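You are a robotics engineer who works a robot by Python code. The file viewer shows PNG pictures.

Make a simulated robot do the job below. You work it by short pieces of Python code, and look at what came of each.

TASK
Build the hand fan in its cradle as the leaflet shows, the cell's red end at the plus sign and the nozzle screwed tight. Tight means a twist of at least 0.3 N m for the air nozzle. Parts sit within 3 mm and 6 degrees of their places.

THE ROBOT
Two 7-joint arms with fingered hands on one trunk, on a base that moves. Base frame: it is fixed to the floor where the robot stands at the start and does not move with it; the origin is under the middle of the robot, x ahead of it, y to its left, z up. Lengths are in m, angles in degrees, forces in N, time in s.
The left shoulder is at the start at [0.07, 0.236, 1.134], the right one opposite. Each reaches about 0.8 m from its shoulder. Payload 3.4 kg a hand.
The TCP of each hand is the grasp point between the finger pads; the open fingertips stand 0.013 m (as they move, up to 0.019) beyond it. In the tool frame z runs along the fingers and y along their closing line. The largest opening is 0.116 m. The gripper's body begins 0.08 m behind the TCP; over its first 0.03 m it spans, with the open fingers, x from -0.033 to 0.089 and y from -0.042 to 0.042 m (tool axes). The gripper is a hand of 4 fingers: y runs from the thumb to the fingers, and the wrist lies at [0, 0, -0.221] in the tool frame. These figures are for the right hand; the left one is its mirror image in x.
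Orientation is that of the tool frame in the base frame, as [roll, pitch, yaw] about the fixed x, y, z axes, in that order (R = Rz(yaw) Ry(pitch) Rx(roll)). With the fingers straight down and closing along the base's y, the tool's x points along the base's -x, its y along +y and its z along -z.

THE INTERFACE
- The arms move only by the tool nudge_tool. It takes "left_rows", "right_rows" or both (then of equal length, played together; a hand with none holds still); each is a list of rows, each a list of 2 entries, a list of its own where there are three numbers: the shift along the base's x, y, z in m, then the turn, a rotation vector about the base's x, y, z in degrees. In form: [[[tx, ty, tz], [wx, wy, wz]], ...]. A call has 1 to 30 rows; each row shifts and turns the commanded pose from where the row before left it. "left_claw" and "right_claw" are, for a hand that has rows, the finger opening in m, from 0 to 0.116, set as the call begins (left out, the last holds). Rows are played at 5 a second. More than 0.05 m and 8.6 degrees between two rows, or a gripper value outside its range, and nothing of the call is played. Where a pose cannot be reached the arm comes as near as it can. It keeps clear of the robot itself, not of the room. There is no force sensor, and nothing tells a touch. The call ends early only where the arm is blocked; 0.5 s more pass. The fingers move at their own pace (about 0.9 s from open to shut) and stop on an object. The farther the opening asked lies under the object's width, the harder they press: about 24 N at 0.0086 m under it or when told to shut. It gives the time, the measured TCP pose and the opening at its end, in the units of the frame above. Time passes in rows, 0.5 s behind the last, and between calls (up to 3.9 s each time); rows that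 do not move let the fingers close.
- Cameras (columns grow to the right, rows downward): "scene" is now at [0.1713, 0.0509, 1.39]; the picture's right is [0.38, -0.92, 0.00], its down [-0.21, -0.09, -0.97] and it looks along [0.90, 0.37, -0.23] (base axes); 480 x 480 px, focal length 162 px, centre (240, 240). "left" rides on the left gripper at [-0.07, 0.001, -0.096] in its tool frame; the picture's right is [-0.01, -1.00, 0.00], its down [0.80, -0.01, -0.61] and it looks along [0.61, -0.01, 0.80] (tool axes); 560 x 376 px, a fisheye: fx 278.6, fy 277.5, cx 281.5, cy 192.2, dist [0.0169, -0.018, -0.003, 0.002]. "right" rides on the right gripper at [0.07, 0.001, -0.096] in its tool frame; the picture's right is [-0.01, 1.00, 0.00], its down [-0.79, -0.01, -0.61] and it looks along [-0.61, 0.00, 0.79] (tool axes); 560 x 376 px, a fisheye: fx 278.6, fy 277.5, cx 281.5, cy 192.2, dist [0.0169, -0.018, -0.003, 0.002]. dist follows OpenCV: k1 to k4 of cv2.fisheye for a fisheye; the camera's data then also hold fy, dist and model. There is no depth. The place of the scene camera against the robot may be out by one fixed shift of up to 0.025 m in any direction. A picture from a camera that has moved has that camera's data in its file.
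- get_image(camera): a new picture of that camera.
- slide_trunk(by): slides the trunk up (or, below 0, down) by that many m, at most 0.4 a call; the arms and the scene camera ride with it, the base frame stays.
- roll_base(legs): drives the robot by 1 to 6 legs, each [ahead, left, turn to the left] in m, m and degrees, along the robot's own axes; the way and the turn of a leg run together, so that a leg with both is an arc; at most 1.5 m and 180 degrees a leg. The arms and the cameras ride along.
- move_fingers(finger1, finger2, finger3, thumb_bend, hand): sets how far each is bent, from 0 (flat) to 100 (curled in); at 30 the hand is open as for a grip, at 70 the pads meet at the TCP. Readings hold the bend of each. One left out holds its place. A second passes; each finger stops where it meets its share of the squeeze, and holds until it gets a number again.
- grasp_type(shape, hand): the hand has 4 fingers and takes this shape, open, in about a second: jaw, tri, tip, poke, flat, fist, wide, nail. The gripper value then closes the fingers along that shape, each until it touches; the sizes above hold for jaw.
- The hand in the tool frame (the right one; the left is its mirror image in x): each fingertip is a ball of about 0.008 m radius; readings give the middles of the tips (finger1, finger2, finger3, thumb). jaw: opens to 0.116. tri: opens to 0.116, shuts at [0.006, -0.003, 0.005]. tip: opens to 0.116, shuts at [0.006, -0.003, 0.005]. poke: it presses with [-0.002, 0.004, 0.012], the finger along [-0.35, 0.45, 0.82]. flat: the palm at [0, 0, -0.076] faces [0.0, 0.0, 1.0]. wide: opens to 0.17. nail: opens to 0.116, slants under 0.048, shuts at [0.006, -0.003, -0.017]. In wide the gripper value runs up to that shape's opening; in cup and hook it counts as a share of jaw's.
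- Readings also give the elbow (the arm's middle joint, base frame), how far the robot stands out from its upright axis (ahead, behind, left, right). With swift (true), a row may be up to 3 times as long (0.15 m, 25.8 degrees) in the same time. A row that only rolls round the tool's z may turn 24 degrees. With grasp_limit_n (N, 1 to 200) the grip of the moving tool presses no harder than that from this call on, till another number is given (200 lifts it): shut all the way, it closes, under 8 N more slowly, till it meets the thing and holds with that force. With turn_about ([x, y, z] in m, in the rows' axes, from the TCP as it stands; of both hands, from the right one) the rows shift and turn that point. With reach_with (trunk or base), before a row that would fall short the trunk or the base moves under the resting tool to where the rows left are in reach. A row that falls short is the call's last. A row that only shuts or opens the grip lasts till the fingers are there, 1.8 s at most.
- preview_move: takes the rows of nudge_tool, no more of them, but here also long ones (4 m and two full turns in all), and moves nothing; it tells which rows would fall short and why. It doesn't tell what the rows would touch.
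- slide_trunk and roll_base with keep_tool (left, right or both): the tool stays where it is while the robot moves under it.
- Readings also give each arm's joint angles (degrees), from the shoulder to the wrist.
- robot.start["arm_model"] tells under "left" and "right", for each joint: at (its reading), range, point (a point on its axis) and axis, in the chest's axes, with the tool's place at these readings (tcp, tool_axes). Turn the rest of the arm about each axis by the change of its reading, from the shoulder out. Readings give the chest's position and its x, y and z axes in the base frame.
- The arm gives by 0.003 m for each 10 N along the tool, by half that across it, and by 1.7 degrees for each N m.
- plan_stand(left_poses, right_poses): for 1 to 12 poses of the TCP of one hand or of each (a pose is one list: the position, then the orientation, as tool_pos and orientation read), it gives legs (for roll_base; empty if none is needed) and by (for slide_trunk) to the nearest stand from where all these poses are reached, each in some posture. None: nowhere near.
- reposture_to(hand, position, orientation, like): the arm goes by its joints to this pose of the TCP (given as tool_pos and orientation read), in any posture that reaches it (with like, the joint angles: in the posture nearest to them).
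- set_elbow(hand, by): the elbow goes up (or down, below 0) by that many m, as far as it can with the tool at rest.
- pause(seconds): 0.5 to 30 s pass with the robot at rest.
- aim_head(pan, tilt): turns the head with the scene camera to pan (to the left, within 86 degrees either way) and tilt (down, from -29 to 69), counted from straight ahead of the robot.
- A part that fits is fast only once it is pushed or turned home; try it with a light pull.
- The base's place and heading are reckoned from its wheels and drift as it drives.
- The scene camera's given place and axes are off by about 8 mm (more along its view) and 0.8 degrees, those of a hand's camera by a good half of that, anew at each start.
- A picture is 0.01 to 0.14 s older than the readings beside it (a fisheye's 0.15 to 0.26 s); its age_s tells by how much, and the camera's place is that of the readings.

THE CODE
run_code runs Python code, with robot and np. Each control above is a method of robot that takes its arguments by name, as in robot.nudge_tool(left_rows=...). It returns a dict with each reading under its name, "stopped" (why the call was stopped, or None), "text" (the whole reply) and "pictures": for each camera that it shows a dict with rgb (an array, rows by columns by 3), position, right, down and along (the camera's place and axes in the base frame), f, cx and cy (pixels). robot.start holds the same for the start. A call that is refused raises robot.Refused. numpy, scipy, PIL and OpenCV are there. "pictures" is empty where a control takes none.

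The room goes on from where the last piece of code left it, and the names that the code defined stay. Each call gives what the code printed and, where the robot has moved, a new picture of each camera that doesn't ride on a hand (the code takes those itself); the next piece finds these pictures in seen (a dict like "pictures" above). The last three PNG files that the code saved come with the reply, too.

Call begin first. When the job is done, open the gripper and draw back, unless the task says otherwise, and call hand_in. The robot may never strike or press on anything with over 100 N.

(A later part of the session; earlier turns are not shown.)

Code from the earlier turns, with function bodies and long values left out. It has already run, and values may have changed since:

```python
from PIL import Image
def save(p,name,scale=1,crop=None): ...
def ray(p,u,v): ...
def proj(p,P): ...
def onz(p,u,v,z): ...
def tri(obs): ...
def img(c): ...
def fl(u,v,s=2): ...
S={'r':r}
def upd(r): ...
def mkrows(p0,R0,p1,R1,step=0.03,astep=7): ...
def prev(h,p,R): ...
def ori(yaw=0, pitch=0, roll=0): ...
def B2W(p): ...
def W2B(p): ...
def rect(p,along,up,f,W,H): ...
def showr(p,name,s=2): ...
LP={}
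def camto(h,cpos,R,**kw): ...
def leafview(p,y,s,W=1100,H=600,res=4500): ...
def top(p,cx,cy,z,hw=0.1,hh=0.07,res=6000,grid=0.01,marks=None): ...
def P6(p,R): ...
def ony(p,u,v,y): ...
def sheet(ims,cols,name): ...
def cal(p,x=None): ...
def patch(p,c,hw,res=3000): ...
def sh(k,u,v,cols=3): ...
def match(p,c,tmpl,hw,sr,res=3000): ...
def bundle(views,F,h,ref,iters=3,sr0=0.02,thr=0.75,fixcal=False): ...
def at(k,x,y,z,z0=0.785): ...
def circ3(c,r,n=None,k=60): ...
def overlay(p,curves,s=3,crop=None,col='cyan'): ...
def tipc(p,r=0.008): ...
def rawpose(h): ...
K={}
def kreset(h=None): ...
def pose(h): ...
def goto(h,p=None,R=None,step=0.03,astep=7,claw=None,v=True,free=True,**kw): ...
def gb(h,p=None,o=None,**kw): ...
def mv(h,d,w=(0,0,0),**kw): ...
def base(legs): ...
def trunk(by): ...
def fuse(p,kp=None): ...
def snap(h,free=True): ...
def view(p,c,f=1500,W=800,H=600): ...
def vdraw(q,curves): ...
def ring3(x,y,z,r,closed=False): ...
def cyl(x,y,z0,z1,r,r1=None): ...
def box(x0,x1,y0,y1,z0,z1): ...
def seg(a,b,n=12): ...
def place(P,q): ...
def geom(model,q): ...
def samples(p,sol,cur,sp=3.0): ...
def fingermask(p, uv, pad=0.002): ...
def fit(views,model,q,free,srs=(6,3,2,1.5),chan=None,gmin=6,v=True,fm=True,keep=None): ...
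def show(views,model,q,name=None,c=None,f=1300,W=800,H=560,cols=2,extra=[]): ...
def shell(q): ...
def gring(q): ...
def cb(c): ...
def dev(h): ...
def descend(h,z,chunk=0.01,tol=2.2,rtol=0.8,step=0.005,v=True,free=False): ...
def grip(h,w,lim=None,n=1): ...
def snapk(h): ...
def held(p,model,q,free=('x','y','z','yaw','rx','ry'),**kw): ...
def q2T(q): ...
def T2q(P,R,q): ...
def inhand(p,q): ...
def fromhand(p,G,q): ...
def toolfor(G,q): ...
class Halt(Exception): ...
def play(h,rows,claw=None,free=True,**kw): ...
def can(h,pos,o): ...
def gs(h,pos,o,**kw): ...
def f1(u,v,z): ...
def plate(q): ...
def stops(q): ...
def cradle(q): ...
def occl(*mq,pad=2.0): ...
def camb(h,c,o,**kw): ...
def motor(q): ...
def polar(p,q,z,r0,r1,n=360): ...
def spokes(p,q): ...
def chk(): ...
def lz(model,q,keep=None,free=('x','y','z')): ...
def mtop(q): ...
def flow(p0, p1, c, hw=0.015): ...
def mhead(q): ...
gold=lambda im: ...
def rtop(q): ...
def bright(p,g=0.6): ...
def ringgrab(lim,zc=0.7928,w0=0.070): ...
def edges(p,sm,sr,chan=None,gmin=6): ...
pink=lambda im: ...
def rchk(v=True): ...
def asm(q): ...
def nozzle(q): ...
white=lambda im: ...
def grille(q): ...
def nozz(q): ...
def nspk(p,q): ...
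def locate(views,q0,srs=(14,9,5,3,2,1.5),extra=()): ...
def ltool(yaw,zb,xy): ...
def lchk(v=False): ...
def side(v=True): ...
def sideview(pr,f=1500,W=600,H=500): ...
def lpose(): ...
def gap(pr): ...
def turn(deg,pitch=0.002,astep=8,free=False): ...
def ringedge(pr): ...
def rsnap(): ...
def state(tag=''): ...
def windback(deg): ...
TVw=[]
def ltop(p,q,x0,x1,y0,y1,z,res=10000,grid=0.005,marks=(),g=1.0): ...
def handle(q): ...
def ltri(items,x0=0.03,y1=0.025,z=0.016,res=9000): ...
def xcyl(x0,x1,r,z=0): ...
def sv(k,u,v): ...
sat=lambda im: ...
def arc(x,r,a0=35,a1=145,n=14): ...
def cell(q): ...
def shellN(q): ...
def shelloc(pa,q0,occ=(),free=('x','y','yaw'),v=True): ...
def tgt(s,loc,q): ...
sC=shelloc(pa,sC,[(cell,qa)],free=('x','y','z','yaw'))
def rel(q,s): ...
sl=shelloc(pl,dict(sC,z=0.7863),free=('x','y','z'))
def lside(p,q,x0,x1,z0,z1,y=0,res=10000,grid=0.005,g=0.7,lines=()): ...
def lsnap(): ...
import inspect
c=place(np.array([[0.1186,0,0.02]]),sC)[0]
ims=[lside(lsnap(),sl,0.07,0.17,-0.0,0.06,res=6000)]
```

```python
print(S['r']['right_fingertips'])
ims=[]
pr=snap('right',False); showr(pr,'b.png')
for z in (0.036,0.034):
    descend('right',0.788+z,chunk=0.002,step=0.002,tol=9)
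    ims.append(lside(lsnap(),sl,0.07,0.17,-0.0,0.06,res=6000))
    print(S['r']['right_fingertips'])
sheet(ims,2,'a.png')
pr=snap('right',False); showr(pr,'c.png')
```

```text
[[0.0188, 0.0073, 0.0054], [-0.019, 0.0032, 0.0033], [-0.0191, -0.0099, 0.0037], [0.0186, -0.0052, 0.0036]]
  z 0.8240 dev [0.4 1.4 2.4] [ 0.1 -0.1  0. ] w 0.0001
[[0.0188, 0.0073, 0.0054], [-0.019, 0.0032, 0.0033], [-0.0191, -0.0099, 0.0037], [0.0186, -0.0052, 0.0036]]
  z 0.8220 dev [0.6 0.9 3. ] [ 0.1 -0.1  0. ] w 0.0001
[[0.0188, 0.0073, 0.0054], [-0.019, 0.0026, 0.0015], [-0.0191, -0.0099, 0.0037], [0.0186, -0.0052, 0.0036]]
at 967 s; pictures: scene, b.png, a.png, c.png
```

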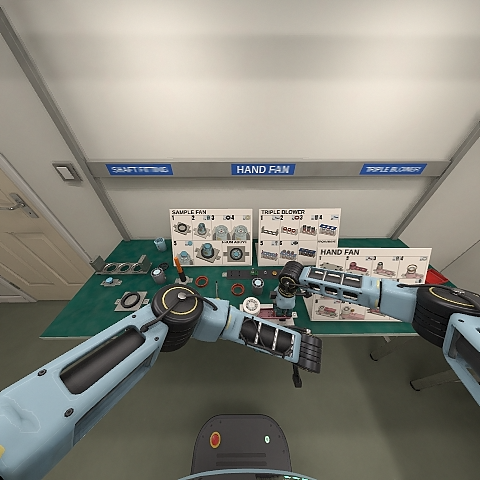

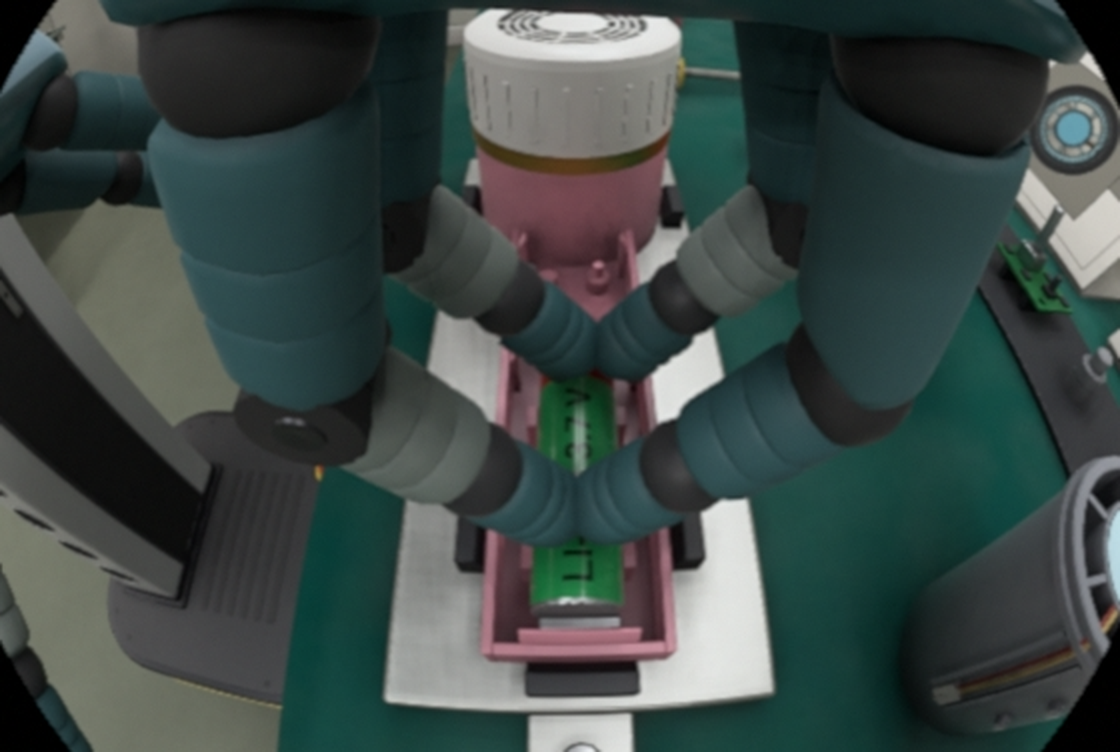

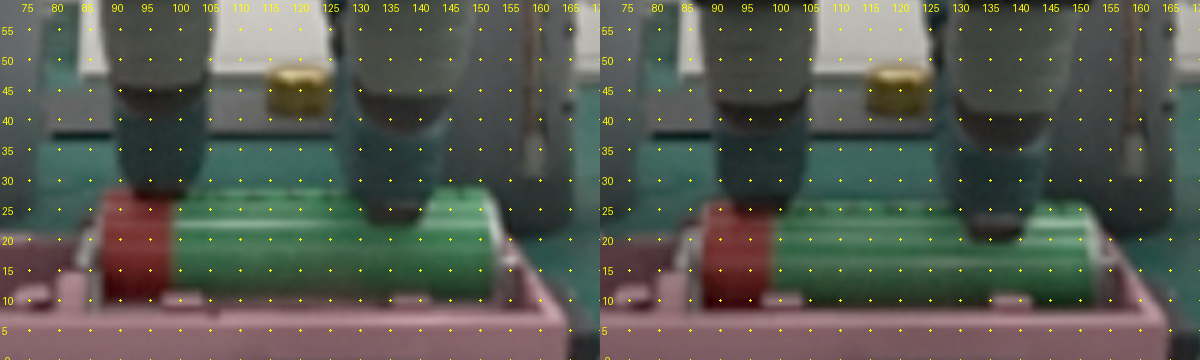

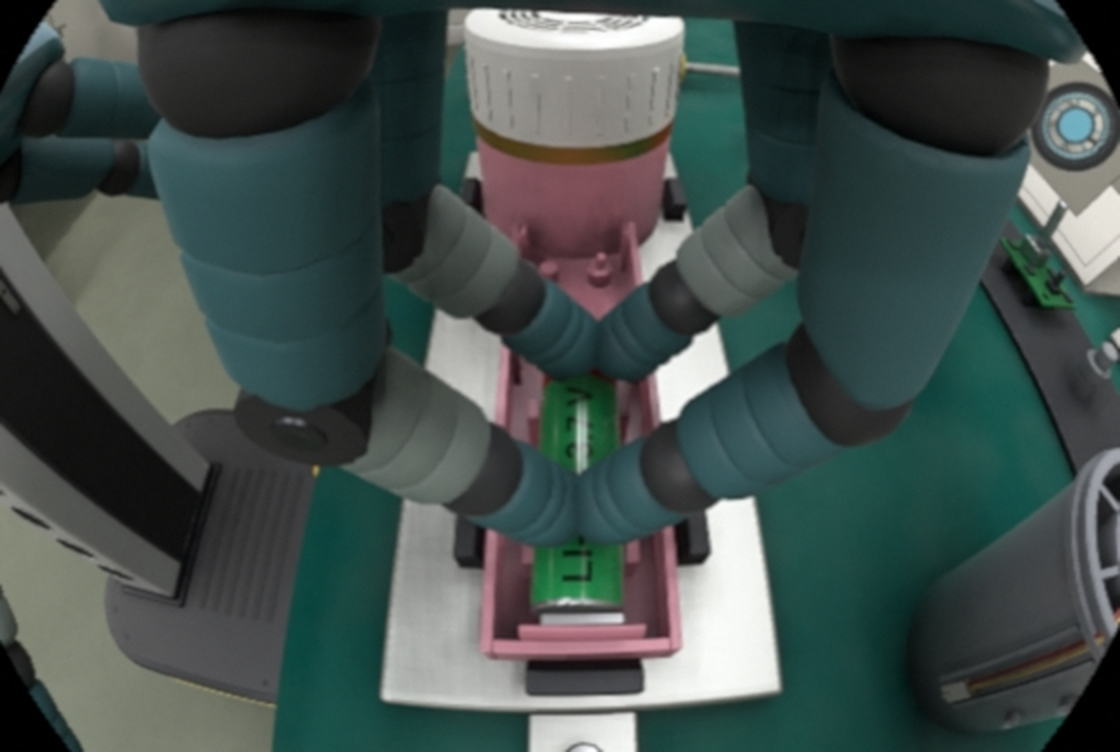

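```python
ims=[]
for z in (0.032,0.030,0.028,0.026):
    ok=descend('right',0.788+z,chunk=0.002,step=0.002,tol=6.5)
    ims.append(lside(lsnap(),sl,0.07,0.17,-0.0,0.06,res=6000))
    if not ok: break
sheet(ims,2,'a.png')
```

```text
z 0.8200 dev [-0.3  2.3  3.3] [ 0.1 -0.1  0.1] w 0.0001
  z 0.8180 dev [0.2 1.1 3.8] [ 0.3 -0.1  0.3] w 0.0001
  z 0.8160 dev [0.2 1.1 5.7] [ 0.3 -0.1  0.3] w 0.0001
  z 0.8140 dev [0.3 1.1 7.6] [ 0.2 -0.2  0.2] w 0.0001
  contact?
at 970 s; pictures: scene, a.png
```

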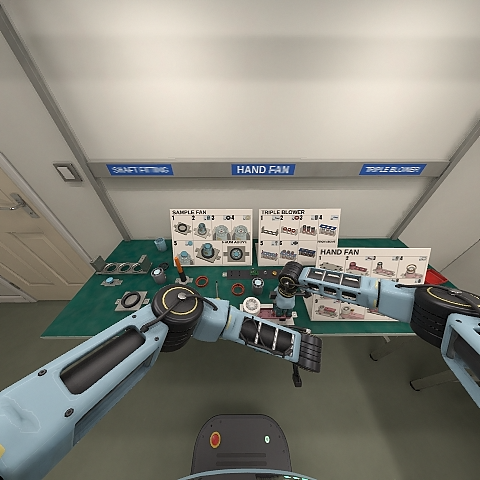

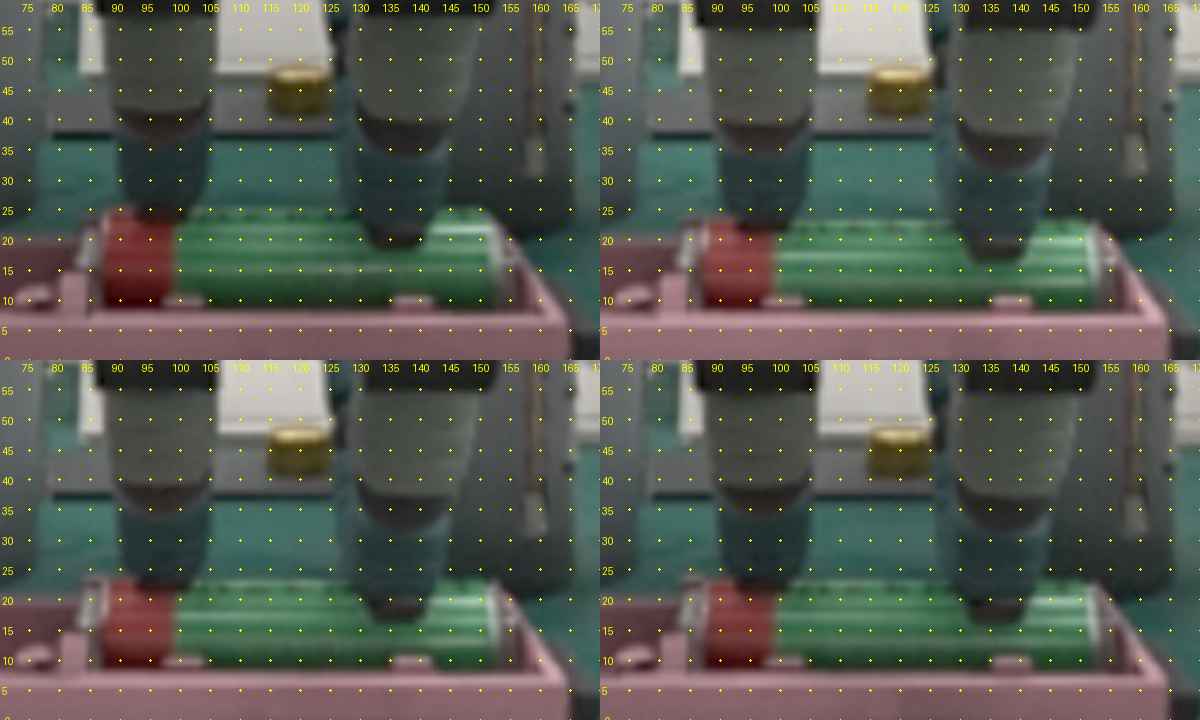

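```python
mv('right',[0,0,12],free=False,step=0.004)
mv('right',[0,0,25],step=0.01)
grip('right',0.05,n=2)
lside(lsnap(),sl,0.02,0.17,-0.0,0.06,res=8000).save('a.png')
pr=snap('right'); showr(pr,'b.png')
print(len(TVw),[(W2B(p['position']).round(3)) for p in TVw])
```

```text
right B [0.8992 0.3296 0.8268] err [0.1 0.4 0.8] [ 0.1 -0.   0.1] w 0.0001 q [66, 36, -94, 88, -109, 70, 55]
right B [0.9    0.3289 0.8508] err [ 0.9 -0.3 -0.2] [ 0.1 -0.   0.1] w 0.0001 q [68, 38, -93, 91, -108, 73, 56]
grip 0.0495 [[0.0189, 0.0328, 0.0054], [-0.019, 0.0317, 0.0039], [-0.0194, -0.0323, 0.0049], [0.0176, -0.0321, 0.0031]] dev [ 0.5 -0.1 -0.5] [ 0.  -0.   0.1]
4 [array([0.981, 0.424, 1.021]), array([1.037, 0.389, 0.999]), array([1.086, 0.316, 0.988]), array([1.084, 0.379, 0.985])]
at 975 s; pictures: scene, a.png, b.png
```

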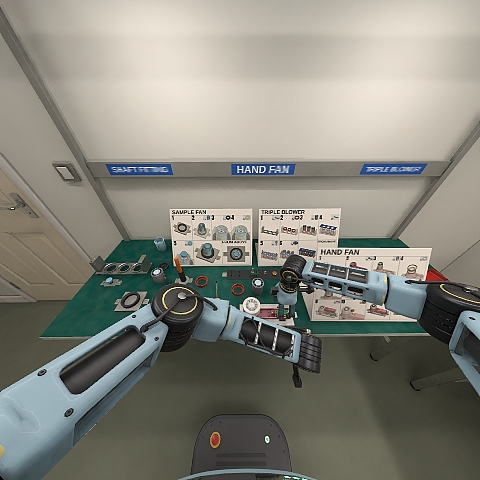

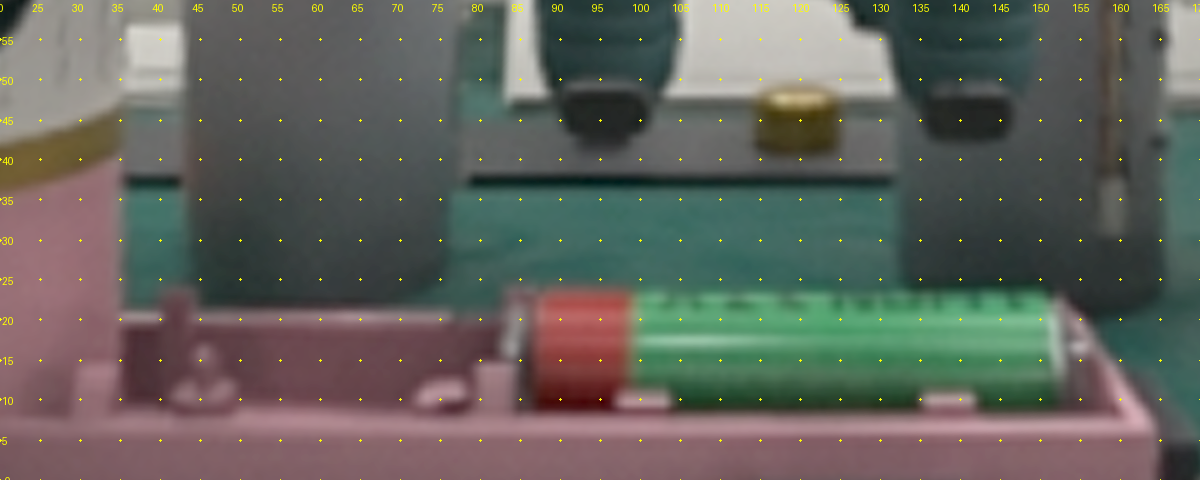

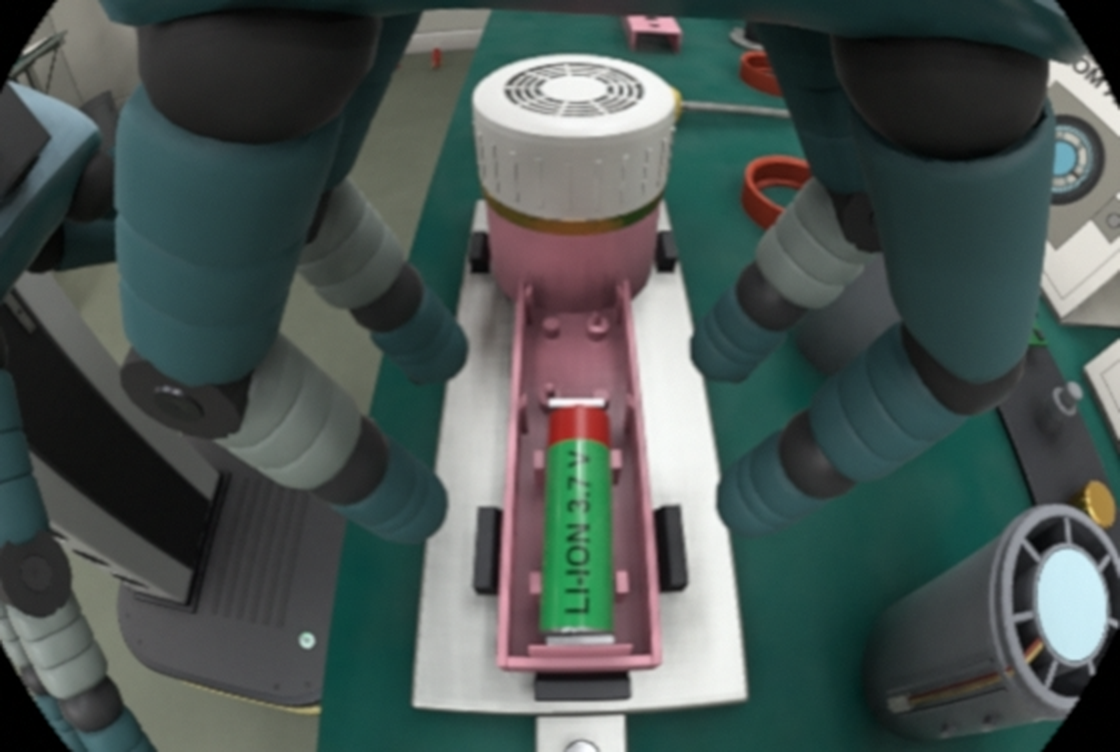

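```python
gs('right',[0.90,0.33,0.93],ori(93.3,0,0))
ims=[]
for shp in ('tip','nail','tri'):
    r=upd(robot.grasp_type(shape=shp,hand='right')); print(shp,r['right_fingertips'])
    for w in (0.03,0.012,0.006):
        grip('right',w,lim=10,n=3)
        if w!=0.012: ims.append(np.asarray(snap('right')['rgb'])[::-1,::-1])
sheet(ims,2,'a.png')
def eul(o): return o.as_euler('xyz',degrees=True).tolist()
print(robot.plan_stand(right_poses=[list(B2W([1.105,0.43,0.82]))+eul(ori(93,0,0)),list(B2W([1.105,0.43,0.90]))+eul(ori(93,0,0))])['text'])
```

```text
right B [0.9004 0.3304 0.9302] err [0.4 0.4 0.2] [-0.1 -0.   0.2] w 0.0496 q [75, 41, -89, 99, -102, 83, 58]
tip [[0.019, 0.0648, 0.0045], [-0.0189, 0.0647, 0.0051], [-0.0188, -0.0646, 0.0046], [0.0179, -0.0668, 0.0054]]
grip 0.0302 [[0.019, 0.0217, 0.0051], [-0.0191, 0.0226, 0.0053], [-0.0187, -0.0229, 0.0041], [0.0185, -0.0233, 0.004]] dev [ 0.4  0.4 -0. ] [-0.1  0.1  0.1]
grip 0.0112 [[0.019, 0.0138, 0.0047], [-0.0193, 0.014, 0.0047], [-0.0188, -0.013, 0.0052], [0.0178, -0.0138, 0.0053]] dev [ 0.4  0.4 -0. ] [-0.1  0.1  0.1]
grip 0.0053 [[0.0186, 0.0105, 0.0047], [-0.0186, 0.0109, 0.0051], [-0.0188, -0.0097, 0.0044], [0.0179, -0.0115, 0.0052]] dev [ 0.4  0.4 -0. ] [-0.1  0.1  0.1]
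nail [[0.0192, 0.0622, 0.0058], [-0.0189, 0.0629, 0.006], [-0.0185, -0.0619, 0.0059], [0.0182, -0.0653, 0.0048]]
grip 0.0297 [[0.0184, 0.0226, -0.0167], [-0.0185, 0.0221, -0.0173], [-0.0183, -0.022, -0.0169], [0.018, -0.0229, -0.017]] dev [ 0.4  0.4 -0. ] [-0.1  0.1  0.1]
grip 0.0113 [[0.0196, 0.0145, -0.0172], [-0.0191, 0.0145, -0.0162], [-0.0192, -0.0146, -0.0173], [0.018, -0.0136, -0.0172]] dev [ 0.4  0.4 -0. ] [-0.1  0.1  0.1]
grip 0.0064 [[0.02, 0.01, -0.0178], [-0.0185, 0.0111, -0.0183], [-0.0182, -0.0115, -0.0181], [0.0179, -0.0118, -0.017]] dev [ 0.4  0.4 -0. ] [-0.1  0.1  0.1]
tri [[0.0186, 0.0633, 0.0049], [-0.0181, 0.0633, 0.0046], [-0.019, -0.0622, 0.0048], [0.0199, -0.0626, 0.0044]]
grip 0.0299 [[0.0185, 0.0222, 0.0039], [-0.019, 0.0229, 0.0048], [-0.0189, -0.0217, 0.0042], [0.0194, -0.0224, 0.0056]] dev [ 0.4  0.4 -0. ] [-0.1  0.1  0.1]
grip 0.0112 [[0.0192, 0.0137, 0.0053], [-0.0188, 0.0133, 0.0049], [-0.0193, -0.0138, 0.0054], [0.019, -0.0138, 0.0047]] dev [ 0.4  0.4 -0. ] [-0.1  0.1  0.1]
grip 0.0063 [[0.0189, 0.0103, 0.0051], [-0.0193, 0.0113, 0.004], [-0.0193, -0.0109, 0.0036], [0.0195, -0.0117, 0.0043]] dev [ 0.4  0.4 -0. ] [-0.1  0.1  0.1]
legs: [[0.225, 0.075, 0.0]]
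by: 0.0
at 997 s; pictures: scene, a.png
```

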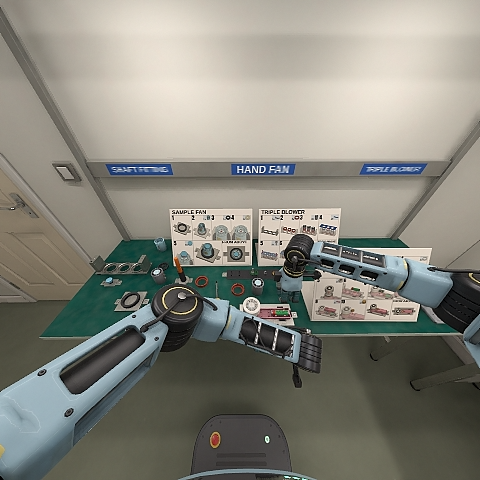

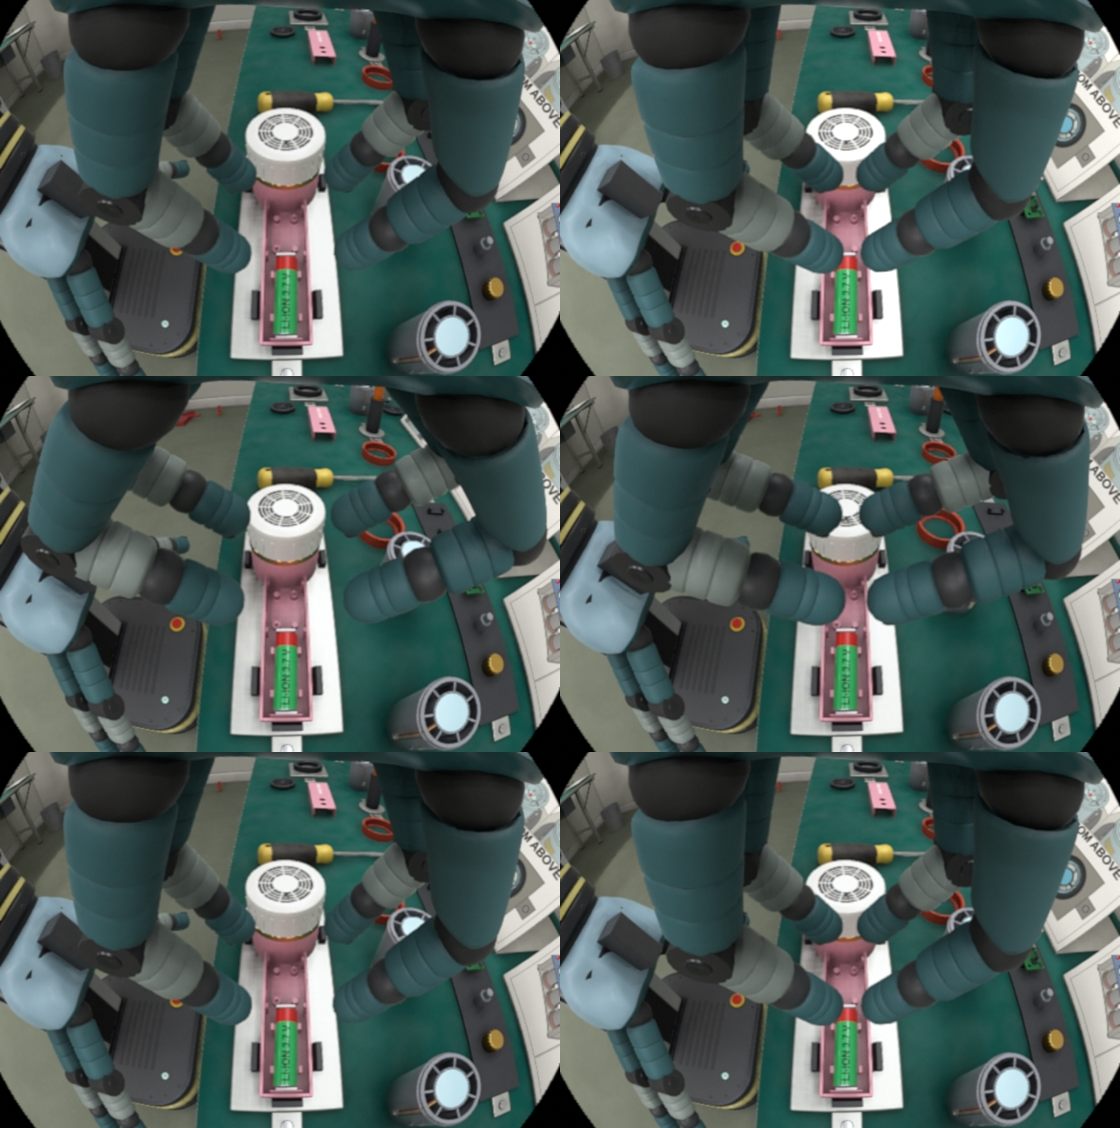

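```python
r=upd(robot.grasp_type(shape='jaw',hand='right'))
gs('left',[0.755,0.36,0.86],ori(-185,-20,0))
gs('left',[0.74,0.52,1.0],ori(-180,-10,0))
gs('right',[0.90,0.36,0.95],ori(93.3,0,0))
base([[0.14,0.04,0]])
print(W2B(K['right']['p']),W2B(K['left']['p']))
gs('right',[1.10,0.42,0.89],ori(93.3,0,0))
p1=snap('right'); showr(p1,'a.png')
```

```text
left B [0.7547 0.3612 0.8584] err [-0.3  1.2 -1.6] [-0.4  0.   0.2] w 0.1701 q [72, -7, -112, 96, 49, -77, 17]
left B [0.739  0.5199 0.9997] err [-1.  -0.1 -0.3] [-0.1  0.  -0. ] w 0.1701 q [88, 30, -96, 133, 74, -87, 10]
right B [0.8985 0.3609 0.9513] err [-1.5  0.9  1.3] [-0.2  0.1  0.2] w 0.1159 q [78, 36, -89, 98, -100, 85, 61]
base [0.5597 0.508  0.    ] 9.9 stands [0.548, 0.263, 0.407, 0.439]
[1.0372 0.4064 0.9512] [0.8782 0.5682 0.9985]
right B [1.1014 0.4213 0.8886] err [ 1.4  1.3 -1.4] [-0.2  0.4  0.1] w 0.1159 q [73, 23, -91, 71, -101, 78, 49]
at 1007 s; pictures: scene, a.png
```

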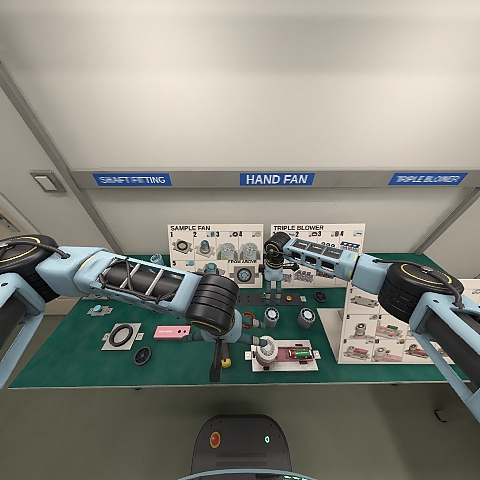

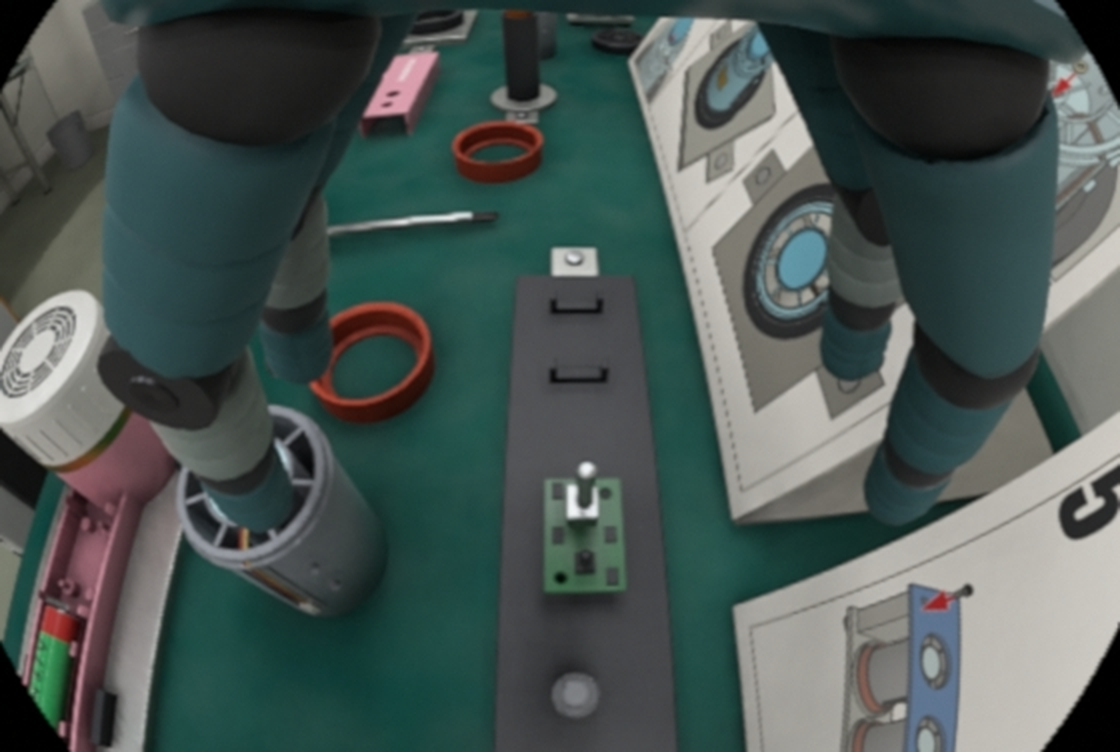

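```python
grip('right',0.07,lim=10,n=2)
PV=[p1]
gs('right',[1.10,0.445,0.865],ori(93.3,0,0)); PV.append(snap('right'))
gs('right',[1.10,0.37,0.865],ori(93.3,0,0)); PV.append(snap('right'))
gs('right',[1.10,0.42,0.90],ori(50,0,0)); 
gs('right',[1.10,0.42,0.88],ori(3,0,0)); PV.append(snap('right'))
sheet([np.asarray(p['rgb'])[::-1,::-1] for p in PV],2,'a.png')
sheet([view(p,[1.105,0.43,0.80],f=1500,W=600,H=500)['rgb'] for p in PV],2,'b.png')
```

```text
grip 0.0703 [[0.0183, 0.0417, 0.0054], [-0.0186, 0.0437, 0.0041], [-0.0191, -0.042, 0.0048], [0.0195, -0.0425, 0.0057]] dev [ 0.6  0.8 -0.7] [-0.1 -0.1 -0. ]
right B [1.1004 0.4447 0.8654] err [ 0.4 -0.3  0.4] [ 0.3 -0.2  0.2] w 0.0705 q [71, 19, -91, 67, -103, 75, 49]
right B [1.0988 0.3695 0.8661] err [-1.2 -0.5  1.1] [ 0.  -0.3  0.2] w 0.0705 q [71, 31, -91, 76, -103, 74, 45]
right B [1.0995 0.419  0.8995] err [-0.5 -1.  -0.5] [-0.3  0.1 -0.1] w 0.0705 q [72, 25, -87, 74, -103, 81, 93]
right B [1.0998 0.4197 0.8798] err [-0.2 -0.3 -0.2] [-0.2  0.2 -0.3] w 0.0705 q [69, 23, -85, 71, -107, 80, 139]
at 1017 s; pictures: scene, a.png, b.png
```

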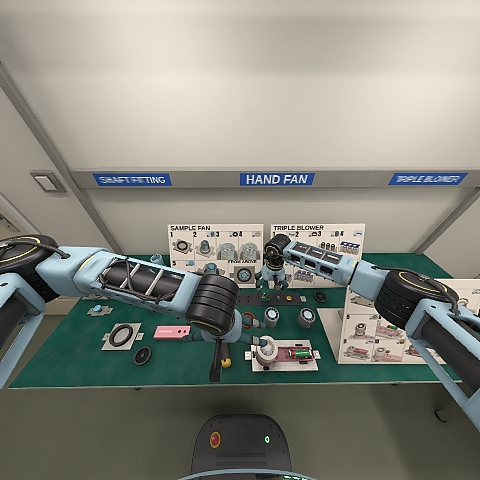

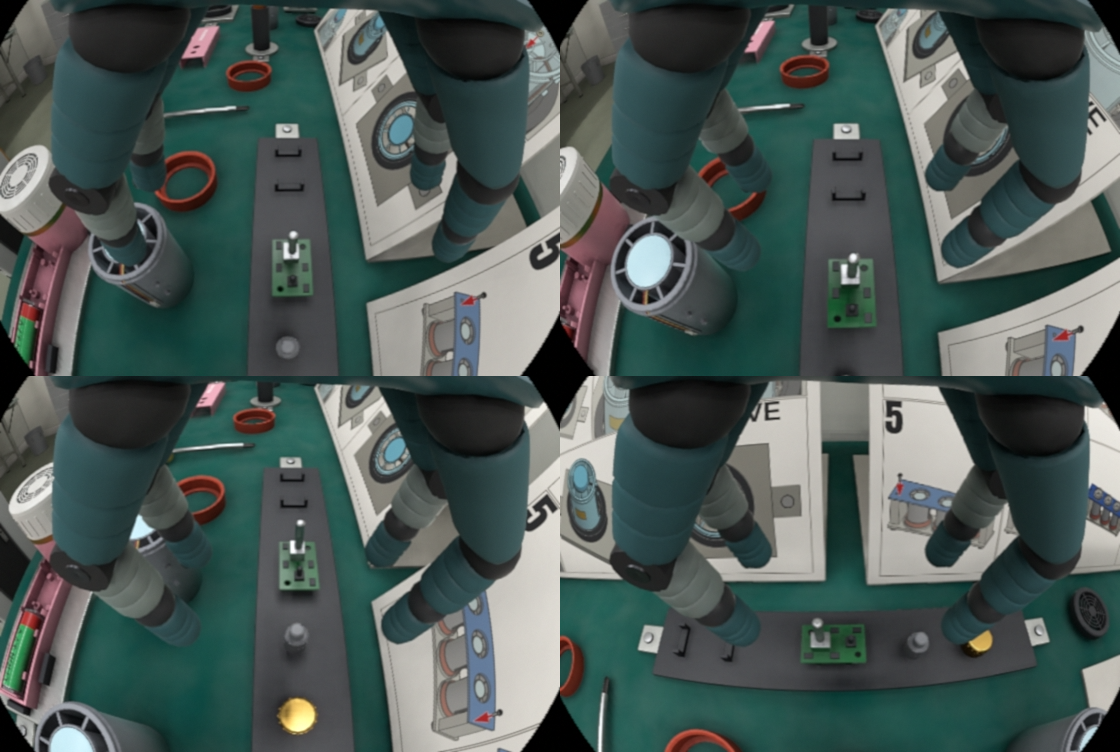

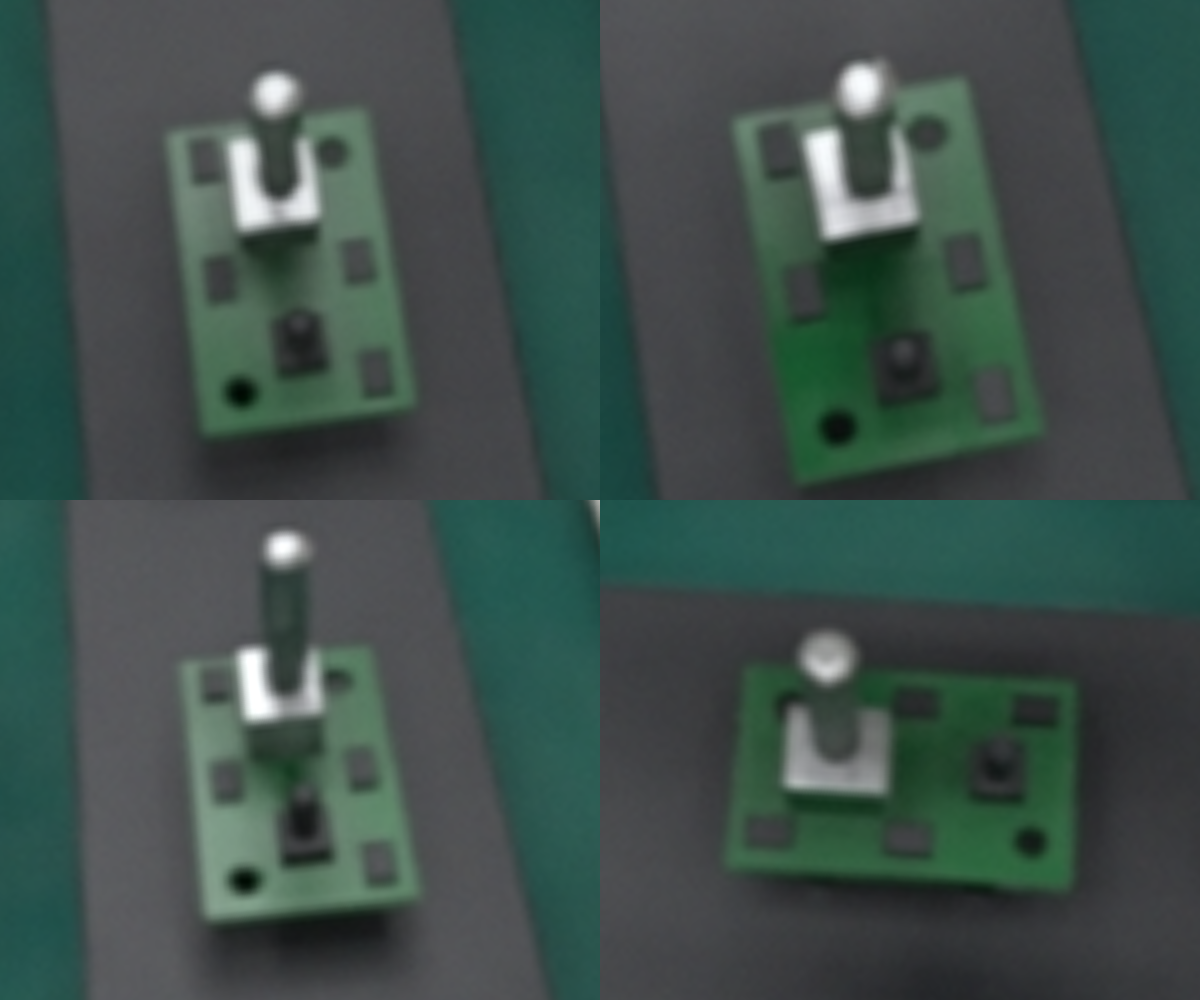

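```python
VV=[view(p,[1.105,0.43,0.80],f=1500,W=600,H=500) for p in PV]
off=[(0,0),(600,0),(0,500),(600,500)]
pts={'c1':[(167,131),(733,118),(181,661),(726,866)],'c2':[(367,108),(966,77),(371,648),(746,665)],'c3':[(415,405),(1044,431),(420,897),(1076,682)],'c4':[(203,434),(797,484),(207,918),(1072,886)],
'h1':[(331,153),(927,133),(337,681),None],'h2':[(241,392),(838,427),(245,880),(1031,842)],'shaft':[(277,94),(864,88),(288,549),(829,657)],'stem':[(299,322),(903,355),(304,793),(1000,745)],
'potA':[(229,142),(804,134),(237,650),(784,790)],'potC':[(319,222),(920,222),(325,712),(892,712)],'potD':[(240,232),(824,240),(246,721),(888,794)]}
PT={}
for k,v in pts.items():
    X,e=tri([(VV[i],u[0]-off[i][0],u[1]-off[i][1]) for i,u in enumerate(v) if u]); PT[k]=W2B(X); print(k,PT[k].round(4),e)
ims=[bright(view(p,[1.107,0.375,0.795],f=2200,W=400,H=400))['rgb'] for p in (PV[0],PV[2],PV[3])]+[bright(view(p,[1.11,0.335,0.795],f=2200,W=400,H=400))['rgb'] for p in (PV[2],PV[3])]
sheet(ims,3,'a.png')
```

```text
c1 [1.0888 0.4491 0.7973] [[1.7, 2.9], [3.0, -3.6], [-4.5, -0.3], [0.2, -0.3]]
c2 [1.1158 0.4512 0.7957] [[0.9, 2.8], [4.0, -3.0], [-4.1, -0.3], [-0.2, -0.0]]
c3 [1.1182 0.4093 0.7961] [[2.7, 2.6], [4.0, -0.8], [-4.3, -2.2], [-0.5, 1.9]]
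c4 [1.0914 0.4074 0.7965] [[2.6, 3.1], [3.3, -4.7], [-4.7, -1.0], [1.4, 1.2]]
h1 [1.1104 0.4446 0.7966] [[1.2, 2.2], [4.0, -2.6], [-4.5, -0.2]]
h2 [1.0964 0.4128 0.7962] [[1.9, 1.2], [3.4, -3.3], [-4.0, -0.3], [1.5, 1.3]]
shaft [1.1031 0.4371 0.8298] [[1.7, 1.8], [5.6, -4.6], [-7.1, 1.3], [0.8, -1.3]]
stem [1.1041 0.4177 0.8073] [[1.9, 2.1], [4.4, -8.5], [-4.5, 0.6], [4.0, 2.2]]
potA [1.0967 0.4428 0.8058] [[-1.3, 3.4], [3.5, -3.6], [-4.6, 1.4], [-1.0, -3.8]]
potC [1.1076 0.4313 0.806 ] [[1.3, 0.3], [3.4, -2.5], [-5.2, 1.3], [0.7, -1.0]]
potD [1.0975 0.4306 0.8059] [[-0.4, 1.5], [3.8, -2.0], [-4.4, 0.9], [-0.5, -2.0]]
at 1017 s; pictures: a.png
```

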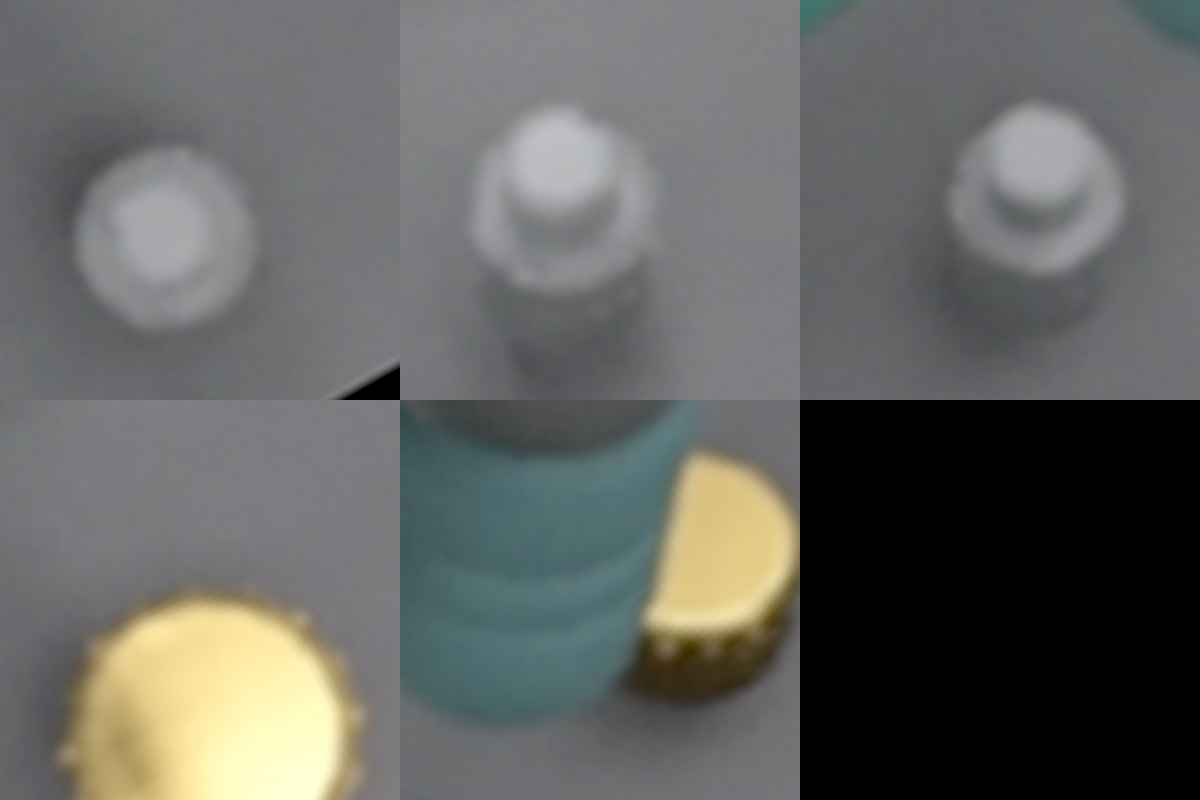

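```python
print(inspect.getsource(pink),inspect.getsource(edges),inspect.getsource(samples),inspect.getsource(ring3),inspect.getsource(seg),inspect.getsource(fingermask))
def cring(x,y,z,r):
    a=np.linspace(0,2*np.pi,25); return np.stack([x+r*np.cos(a),y+r*np.sin(a),np.full(25,z)],1)
def pcb(q):
    a,b=q['a'],q['b']
    return [box(-a,a,-b,b,-0.0016,0)],[cring(q['hx'],-q['hy'],0,q['hr']),cring(-q['hx'],q['hy'],0,q['hr'])]
def pcbfull(q):
    s,c=pcb(q); return s+[cyl(q['sx'],0,0.0095,q['sh'],0.0029),box(q['sx']-0.0055,q['sx']+0.0055,-0.0055,0.0055,0,0.0095),cyl(q['tx'],0,0.004,0.011,0.0017)],c
def pcbtop(q):
    s,c=pcbfull(q); return s[1:3],[]
def green(a):
    a=np.asarray(a).astype(np.float32); return 1.5*(a[...,1]-0.5*a[...,0]-0.5*a[...,2])+0.5*a[...,1]
qp=dict(x=1.10355,y=0.42925,z=0.7964,yaw=-86.5,a=0.021,b=0.0135,hx=0.0154,hy=0.008,hr=0.0021,sx=-0.0079,sh=0.0334,tx=0.0115,rx=0,ry=0)
qp=fit(PV,pcb,qp,['x','y','z','yaw','a','b','hx','hy','hr'],srs=(3,2,1.5),chan=green,keep=occl((pcbtop,qp)))
show(PV,pcbfull,qp,'a.png',f=1500,W=600,H=500)
```

```text
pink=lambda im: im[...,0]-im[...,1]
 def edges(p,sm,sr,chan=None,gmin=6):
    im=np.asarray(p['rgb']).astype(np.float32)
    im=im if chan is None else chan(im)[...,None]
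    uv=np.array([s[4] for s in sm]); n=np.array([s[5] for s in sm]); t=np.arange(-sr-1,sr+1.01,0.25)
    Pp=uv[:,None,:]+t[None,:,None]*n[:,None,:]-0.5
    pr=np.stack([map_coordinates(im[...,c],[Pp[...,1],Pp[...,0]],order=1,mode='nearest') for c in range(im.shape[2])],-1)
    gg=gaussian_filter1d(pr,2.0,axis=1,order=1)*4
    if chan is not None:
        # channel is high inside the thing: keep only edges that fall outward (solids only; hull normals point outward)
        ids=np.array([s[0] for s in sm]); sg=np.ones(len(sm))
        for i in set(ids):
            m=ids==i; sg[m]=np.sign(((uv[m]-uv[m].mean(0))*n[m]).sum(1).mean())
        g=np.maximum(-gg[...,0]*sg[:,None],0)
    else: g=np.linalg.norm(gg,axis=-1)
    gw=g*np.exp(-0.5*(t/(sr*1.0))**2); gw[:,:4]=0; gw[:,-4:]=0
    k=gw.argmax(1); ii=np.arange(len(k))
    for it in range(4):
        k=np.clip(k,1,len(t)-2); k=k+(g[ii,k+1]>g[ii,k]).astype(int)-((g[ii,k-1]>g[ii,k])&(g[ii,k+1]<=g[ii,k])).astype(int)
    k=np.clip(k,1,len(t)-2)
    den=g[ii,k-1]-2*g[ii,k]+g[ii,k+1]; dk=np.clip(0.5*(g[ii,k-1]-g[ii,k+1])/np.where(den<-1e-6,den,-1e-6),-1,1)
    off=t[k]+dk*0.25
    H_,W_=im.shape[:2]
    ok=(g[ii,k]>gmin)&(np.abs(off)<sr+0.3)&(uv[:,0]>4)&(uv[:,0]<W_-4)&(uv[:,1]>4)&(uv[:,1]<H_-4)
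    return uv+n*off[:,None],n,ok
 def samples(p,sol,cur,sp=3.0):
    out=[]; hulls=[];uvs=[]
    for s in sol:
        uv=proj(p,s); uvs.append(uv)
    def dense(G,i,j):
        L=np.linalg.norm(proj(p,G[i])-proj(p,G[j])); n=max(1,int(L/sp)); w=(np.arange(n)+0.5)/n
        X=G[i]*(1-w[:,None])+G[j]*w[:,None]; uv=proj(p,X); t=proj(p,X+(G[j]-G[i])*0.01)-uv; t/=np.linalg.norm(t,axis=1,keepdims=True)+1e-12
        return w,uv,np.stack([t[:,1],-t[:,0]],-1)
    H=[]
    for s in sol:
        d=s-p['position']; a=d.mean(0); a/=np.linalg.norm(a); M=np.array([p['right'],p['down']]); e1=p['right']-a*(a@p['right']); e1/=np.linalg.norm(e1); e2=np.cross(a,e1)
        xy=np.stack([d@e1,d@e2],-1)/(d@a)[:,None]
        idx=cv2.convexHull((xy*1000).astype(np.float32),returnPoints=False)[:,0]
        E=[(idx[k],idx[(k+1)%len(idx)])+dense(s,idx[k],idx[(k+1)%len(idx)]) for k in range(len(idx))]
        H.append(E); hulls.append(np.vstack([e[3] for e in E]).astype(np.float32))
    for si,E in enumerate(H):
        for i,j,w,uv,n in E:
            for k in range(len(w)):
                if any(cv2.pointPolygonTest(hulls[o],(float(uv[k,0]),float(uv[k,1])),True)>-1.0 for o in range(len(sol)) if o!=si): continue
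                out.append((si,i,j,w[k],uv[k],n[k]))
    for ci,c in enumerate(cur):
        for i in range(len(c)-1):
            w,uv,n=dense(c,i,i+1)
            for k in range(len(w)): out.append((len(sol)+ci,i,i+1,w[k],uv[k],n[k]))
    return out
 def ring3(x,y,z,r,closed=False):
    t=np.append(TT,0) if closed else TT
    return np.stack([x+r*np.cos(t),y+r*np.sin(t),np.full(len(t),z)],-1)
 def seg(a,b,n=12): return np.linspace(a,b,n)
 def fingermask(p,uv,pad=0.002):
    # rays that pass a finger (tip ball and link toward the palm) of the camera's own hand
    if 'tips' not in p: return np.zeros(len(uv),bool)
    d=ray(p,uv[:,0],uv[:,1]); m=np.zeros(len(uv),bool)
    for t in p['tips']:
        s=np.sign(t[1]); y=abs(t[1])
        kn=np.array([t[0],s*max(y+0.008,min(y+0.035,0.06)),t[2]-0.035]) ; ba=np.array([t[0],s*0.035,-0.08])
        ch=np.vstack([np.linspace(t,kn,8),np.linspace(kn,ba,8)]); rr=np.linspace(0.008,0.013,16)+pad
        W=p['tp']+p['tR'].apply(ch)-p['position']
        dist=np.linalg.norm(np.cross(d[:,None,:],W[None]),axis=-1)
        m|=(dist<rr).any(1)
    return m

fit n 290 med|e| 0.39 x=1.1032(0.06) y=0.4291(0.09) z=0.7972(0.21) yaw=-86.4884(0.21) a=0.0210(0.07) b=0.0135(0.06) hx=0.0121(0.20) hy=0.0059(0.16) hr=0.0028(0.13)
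at 1017 s; pictures: a.png
```

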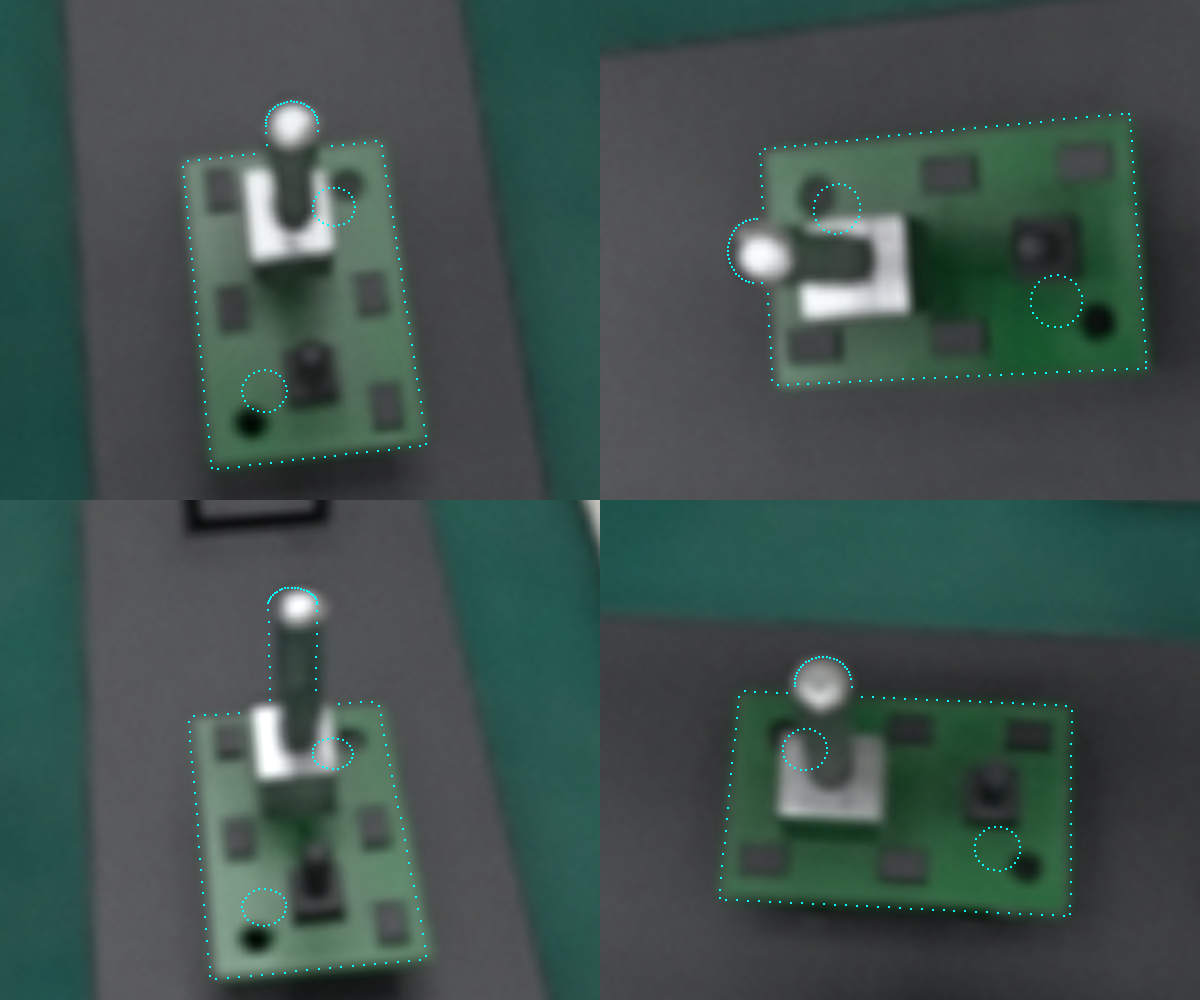

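```python
def pcb(q): return [box(-0.021,0.021,-0.0135,0.0135,-0.0016,0)],[]
def pcbtop(q): return [cyl(-0.008,0,0.0095,0.033,0.003),box(-0.0135,-0.0025,-0.0055,0.0055,0,0.0095)],[]
def pcbfull(q): return pcb(q)[0]+pcbtop(q)[0]+[cyl(0.0115,0,0.004,0.011,0.0017)],[cring(0.0155,-0.008,0,0.0021),cring(-0.0155,0.008,0,0.0021)]
qp=dict(x=1.1032,y=0.4291,z=0.7970,yaw=-86.5,rx=0,ry=0)
qp=fit(PV,pcb,qp,['x','y','z','yaw'],srs=(2,1.5),chan=green,keep=occl((pcbtop,qp)))
gs('right',[1.10,0.42,0.90],ori(50,0,0))
t=place(np.array([[-0.008+0.019,0,0.026+0.0047]]),qp)[0]; print(t)
gs('right',t+[0,0,0.03],ori(qp['yaw']+180,0,0),claw=0.036)
p=snap('right'); q2=fit([p],pcb,qp,['x','y','yaw'],srs=(3,2,1.5),chan=green,keep=occl((pcbtop,qp)))
t=place(np.array([[-0.008+0.019,0,0.026+0.0047]]),q2)[0]; print(t)
gs('right',t,ori(q2['yaw']+180,0,0),step=0.01)
p=snap('right'); q3=fit([p],pcb,q2,['x','y','yaw'],srs=(3,2,1.5),chan=green,keep=occl((pcbtop,qp)))
G=inhand(p,q3); print(G[0]*1000,G[1].as_euler('xyz',degrees=True), S['r']['right_bend'],S['r']['right_fingertips'])
showr(p,'a.png'); show([p],pcbfull,q3,'b.png',f=1200,W=700,H=600,cols=1)
```

```text
fit n 242 med|e| 0.42 x=1.1033(0.05) y=0.4291(0.09) z=0.7972(0.19) yaw=-86.5031(0.21)
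right B [1.0986 0.4191 0.9025] err [-1.4 -0.9  2.5] [ 0.3  0.3 -0.1] w 0.0705 q [72, 25, -86, 74, -103, 81, 92]
[1.1039 0.4181 0.8279]
right B [1.1042 0.4188 0.858 ] err [0.2 0.7 0.1] [ 0.2  0.4 -0.1] w 0.0357 q [70, 22, -90, 68, -103, 75, 46]
fit n 67 med|e| 0.14 x=1.1043(0.05) y=0.4291(0.08) yaw=-86.6427(0.24)
[1.105  0.4181 0.8279]
right B [1.1055 0.4184 0.8277] err [ 0.5  0.2 -0.2] [0.3 0.  0. ] w 0.0354 q [67, 20, -91, 63, -105, 72, 45]
fit n 75 med|e| 0.3 x=1.1033(0.07) y=0.4290(0.07) yaw=-86.5264(0.28)
[-10.1458   0.8032  30.7229] [179.9996   0.3     -0.0736] [58.0, 58.0, 58.0, 58.0] [[0.0191, 0.0255, 0.0048], [-0.0192, 0.0264, 0.0042], [-0.0189, -0.0263, 0.0039], [0.0185, -0.0256, 0.0049]]
at 1023 s; pictures: scene, a.png, b.png
```

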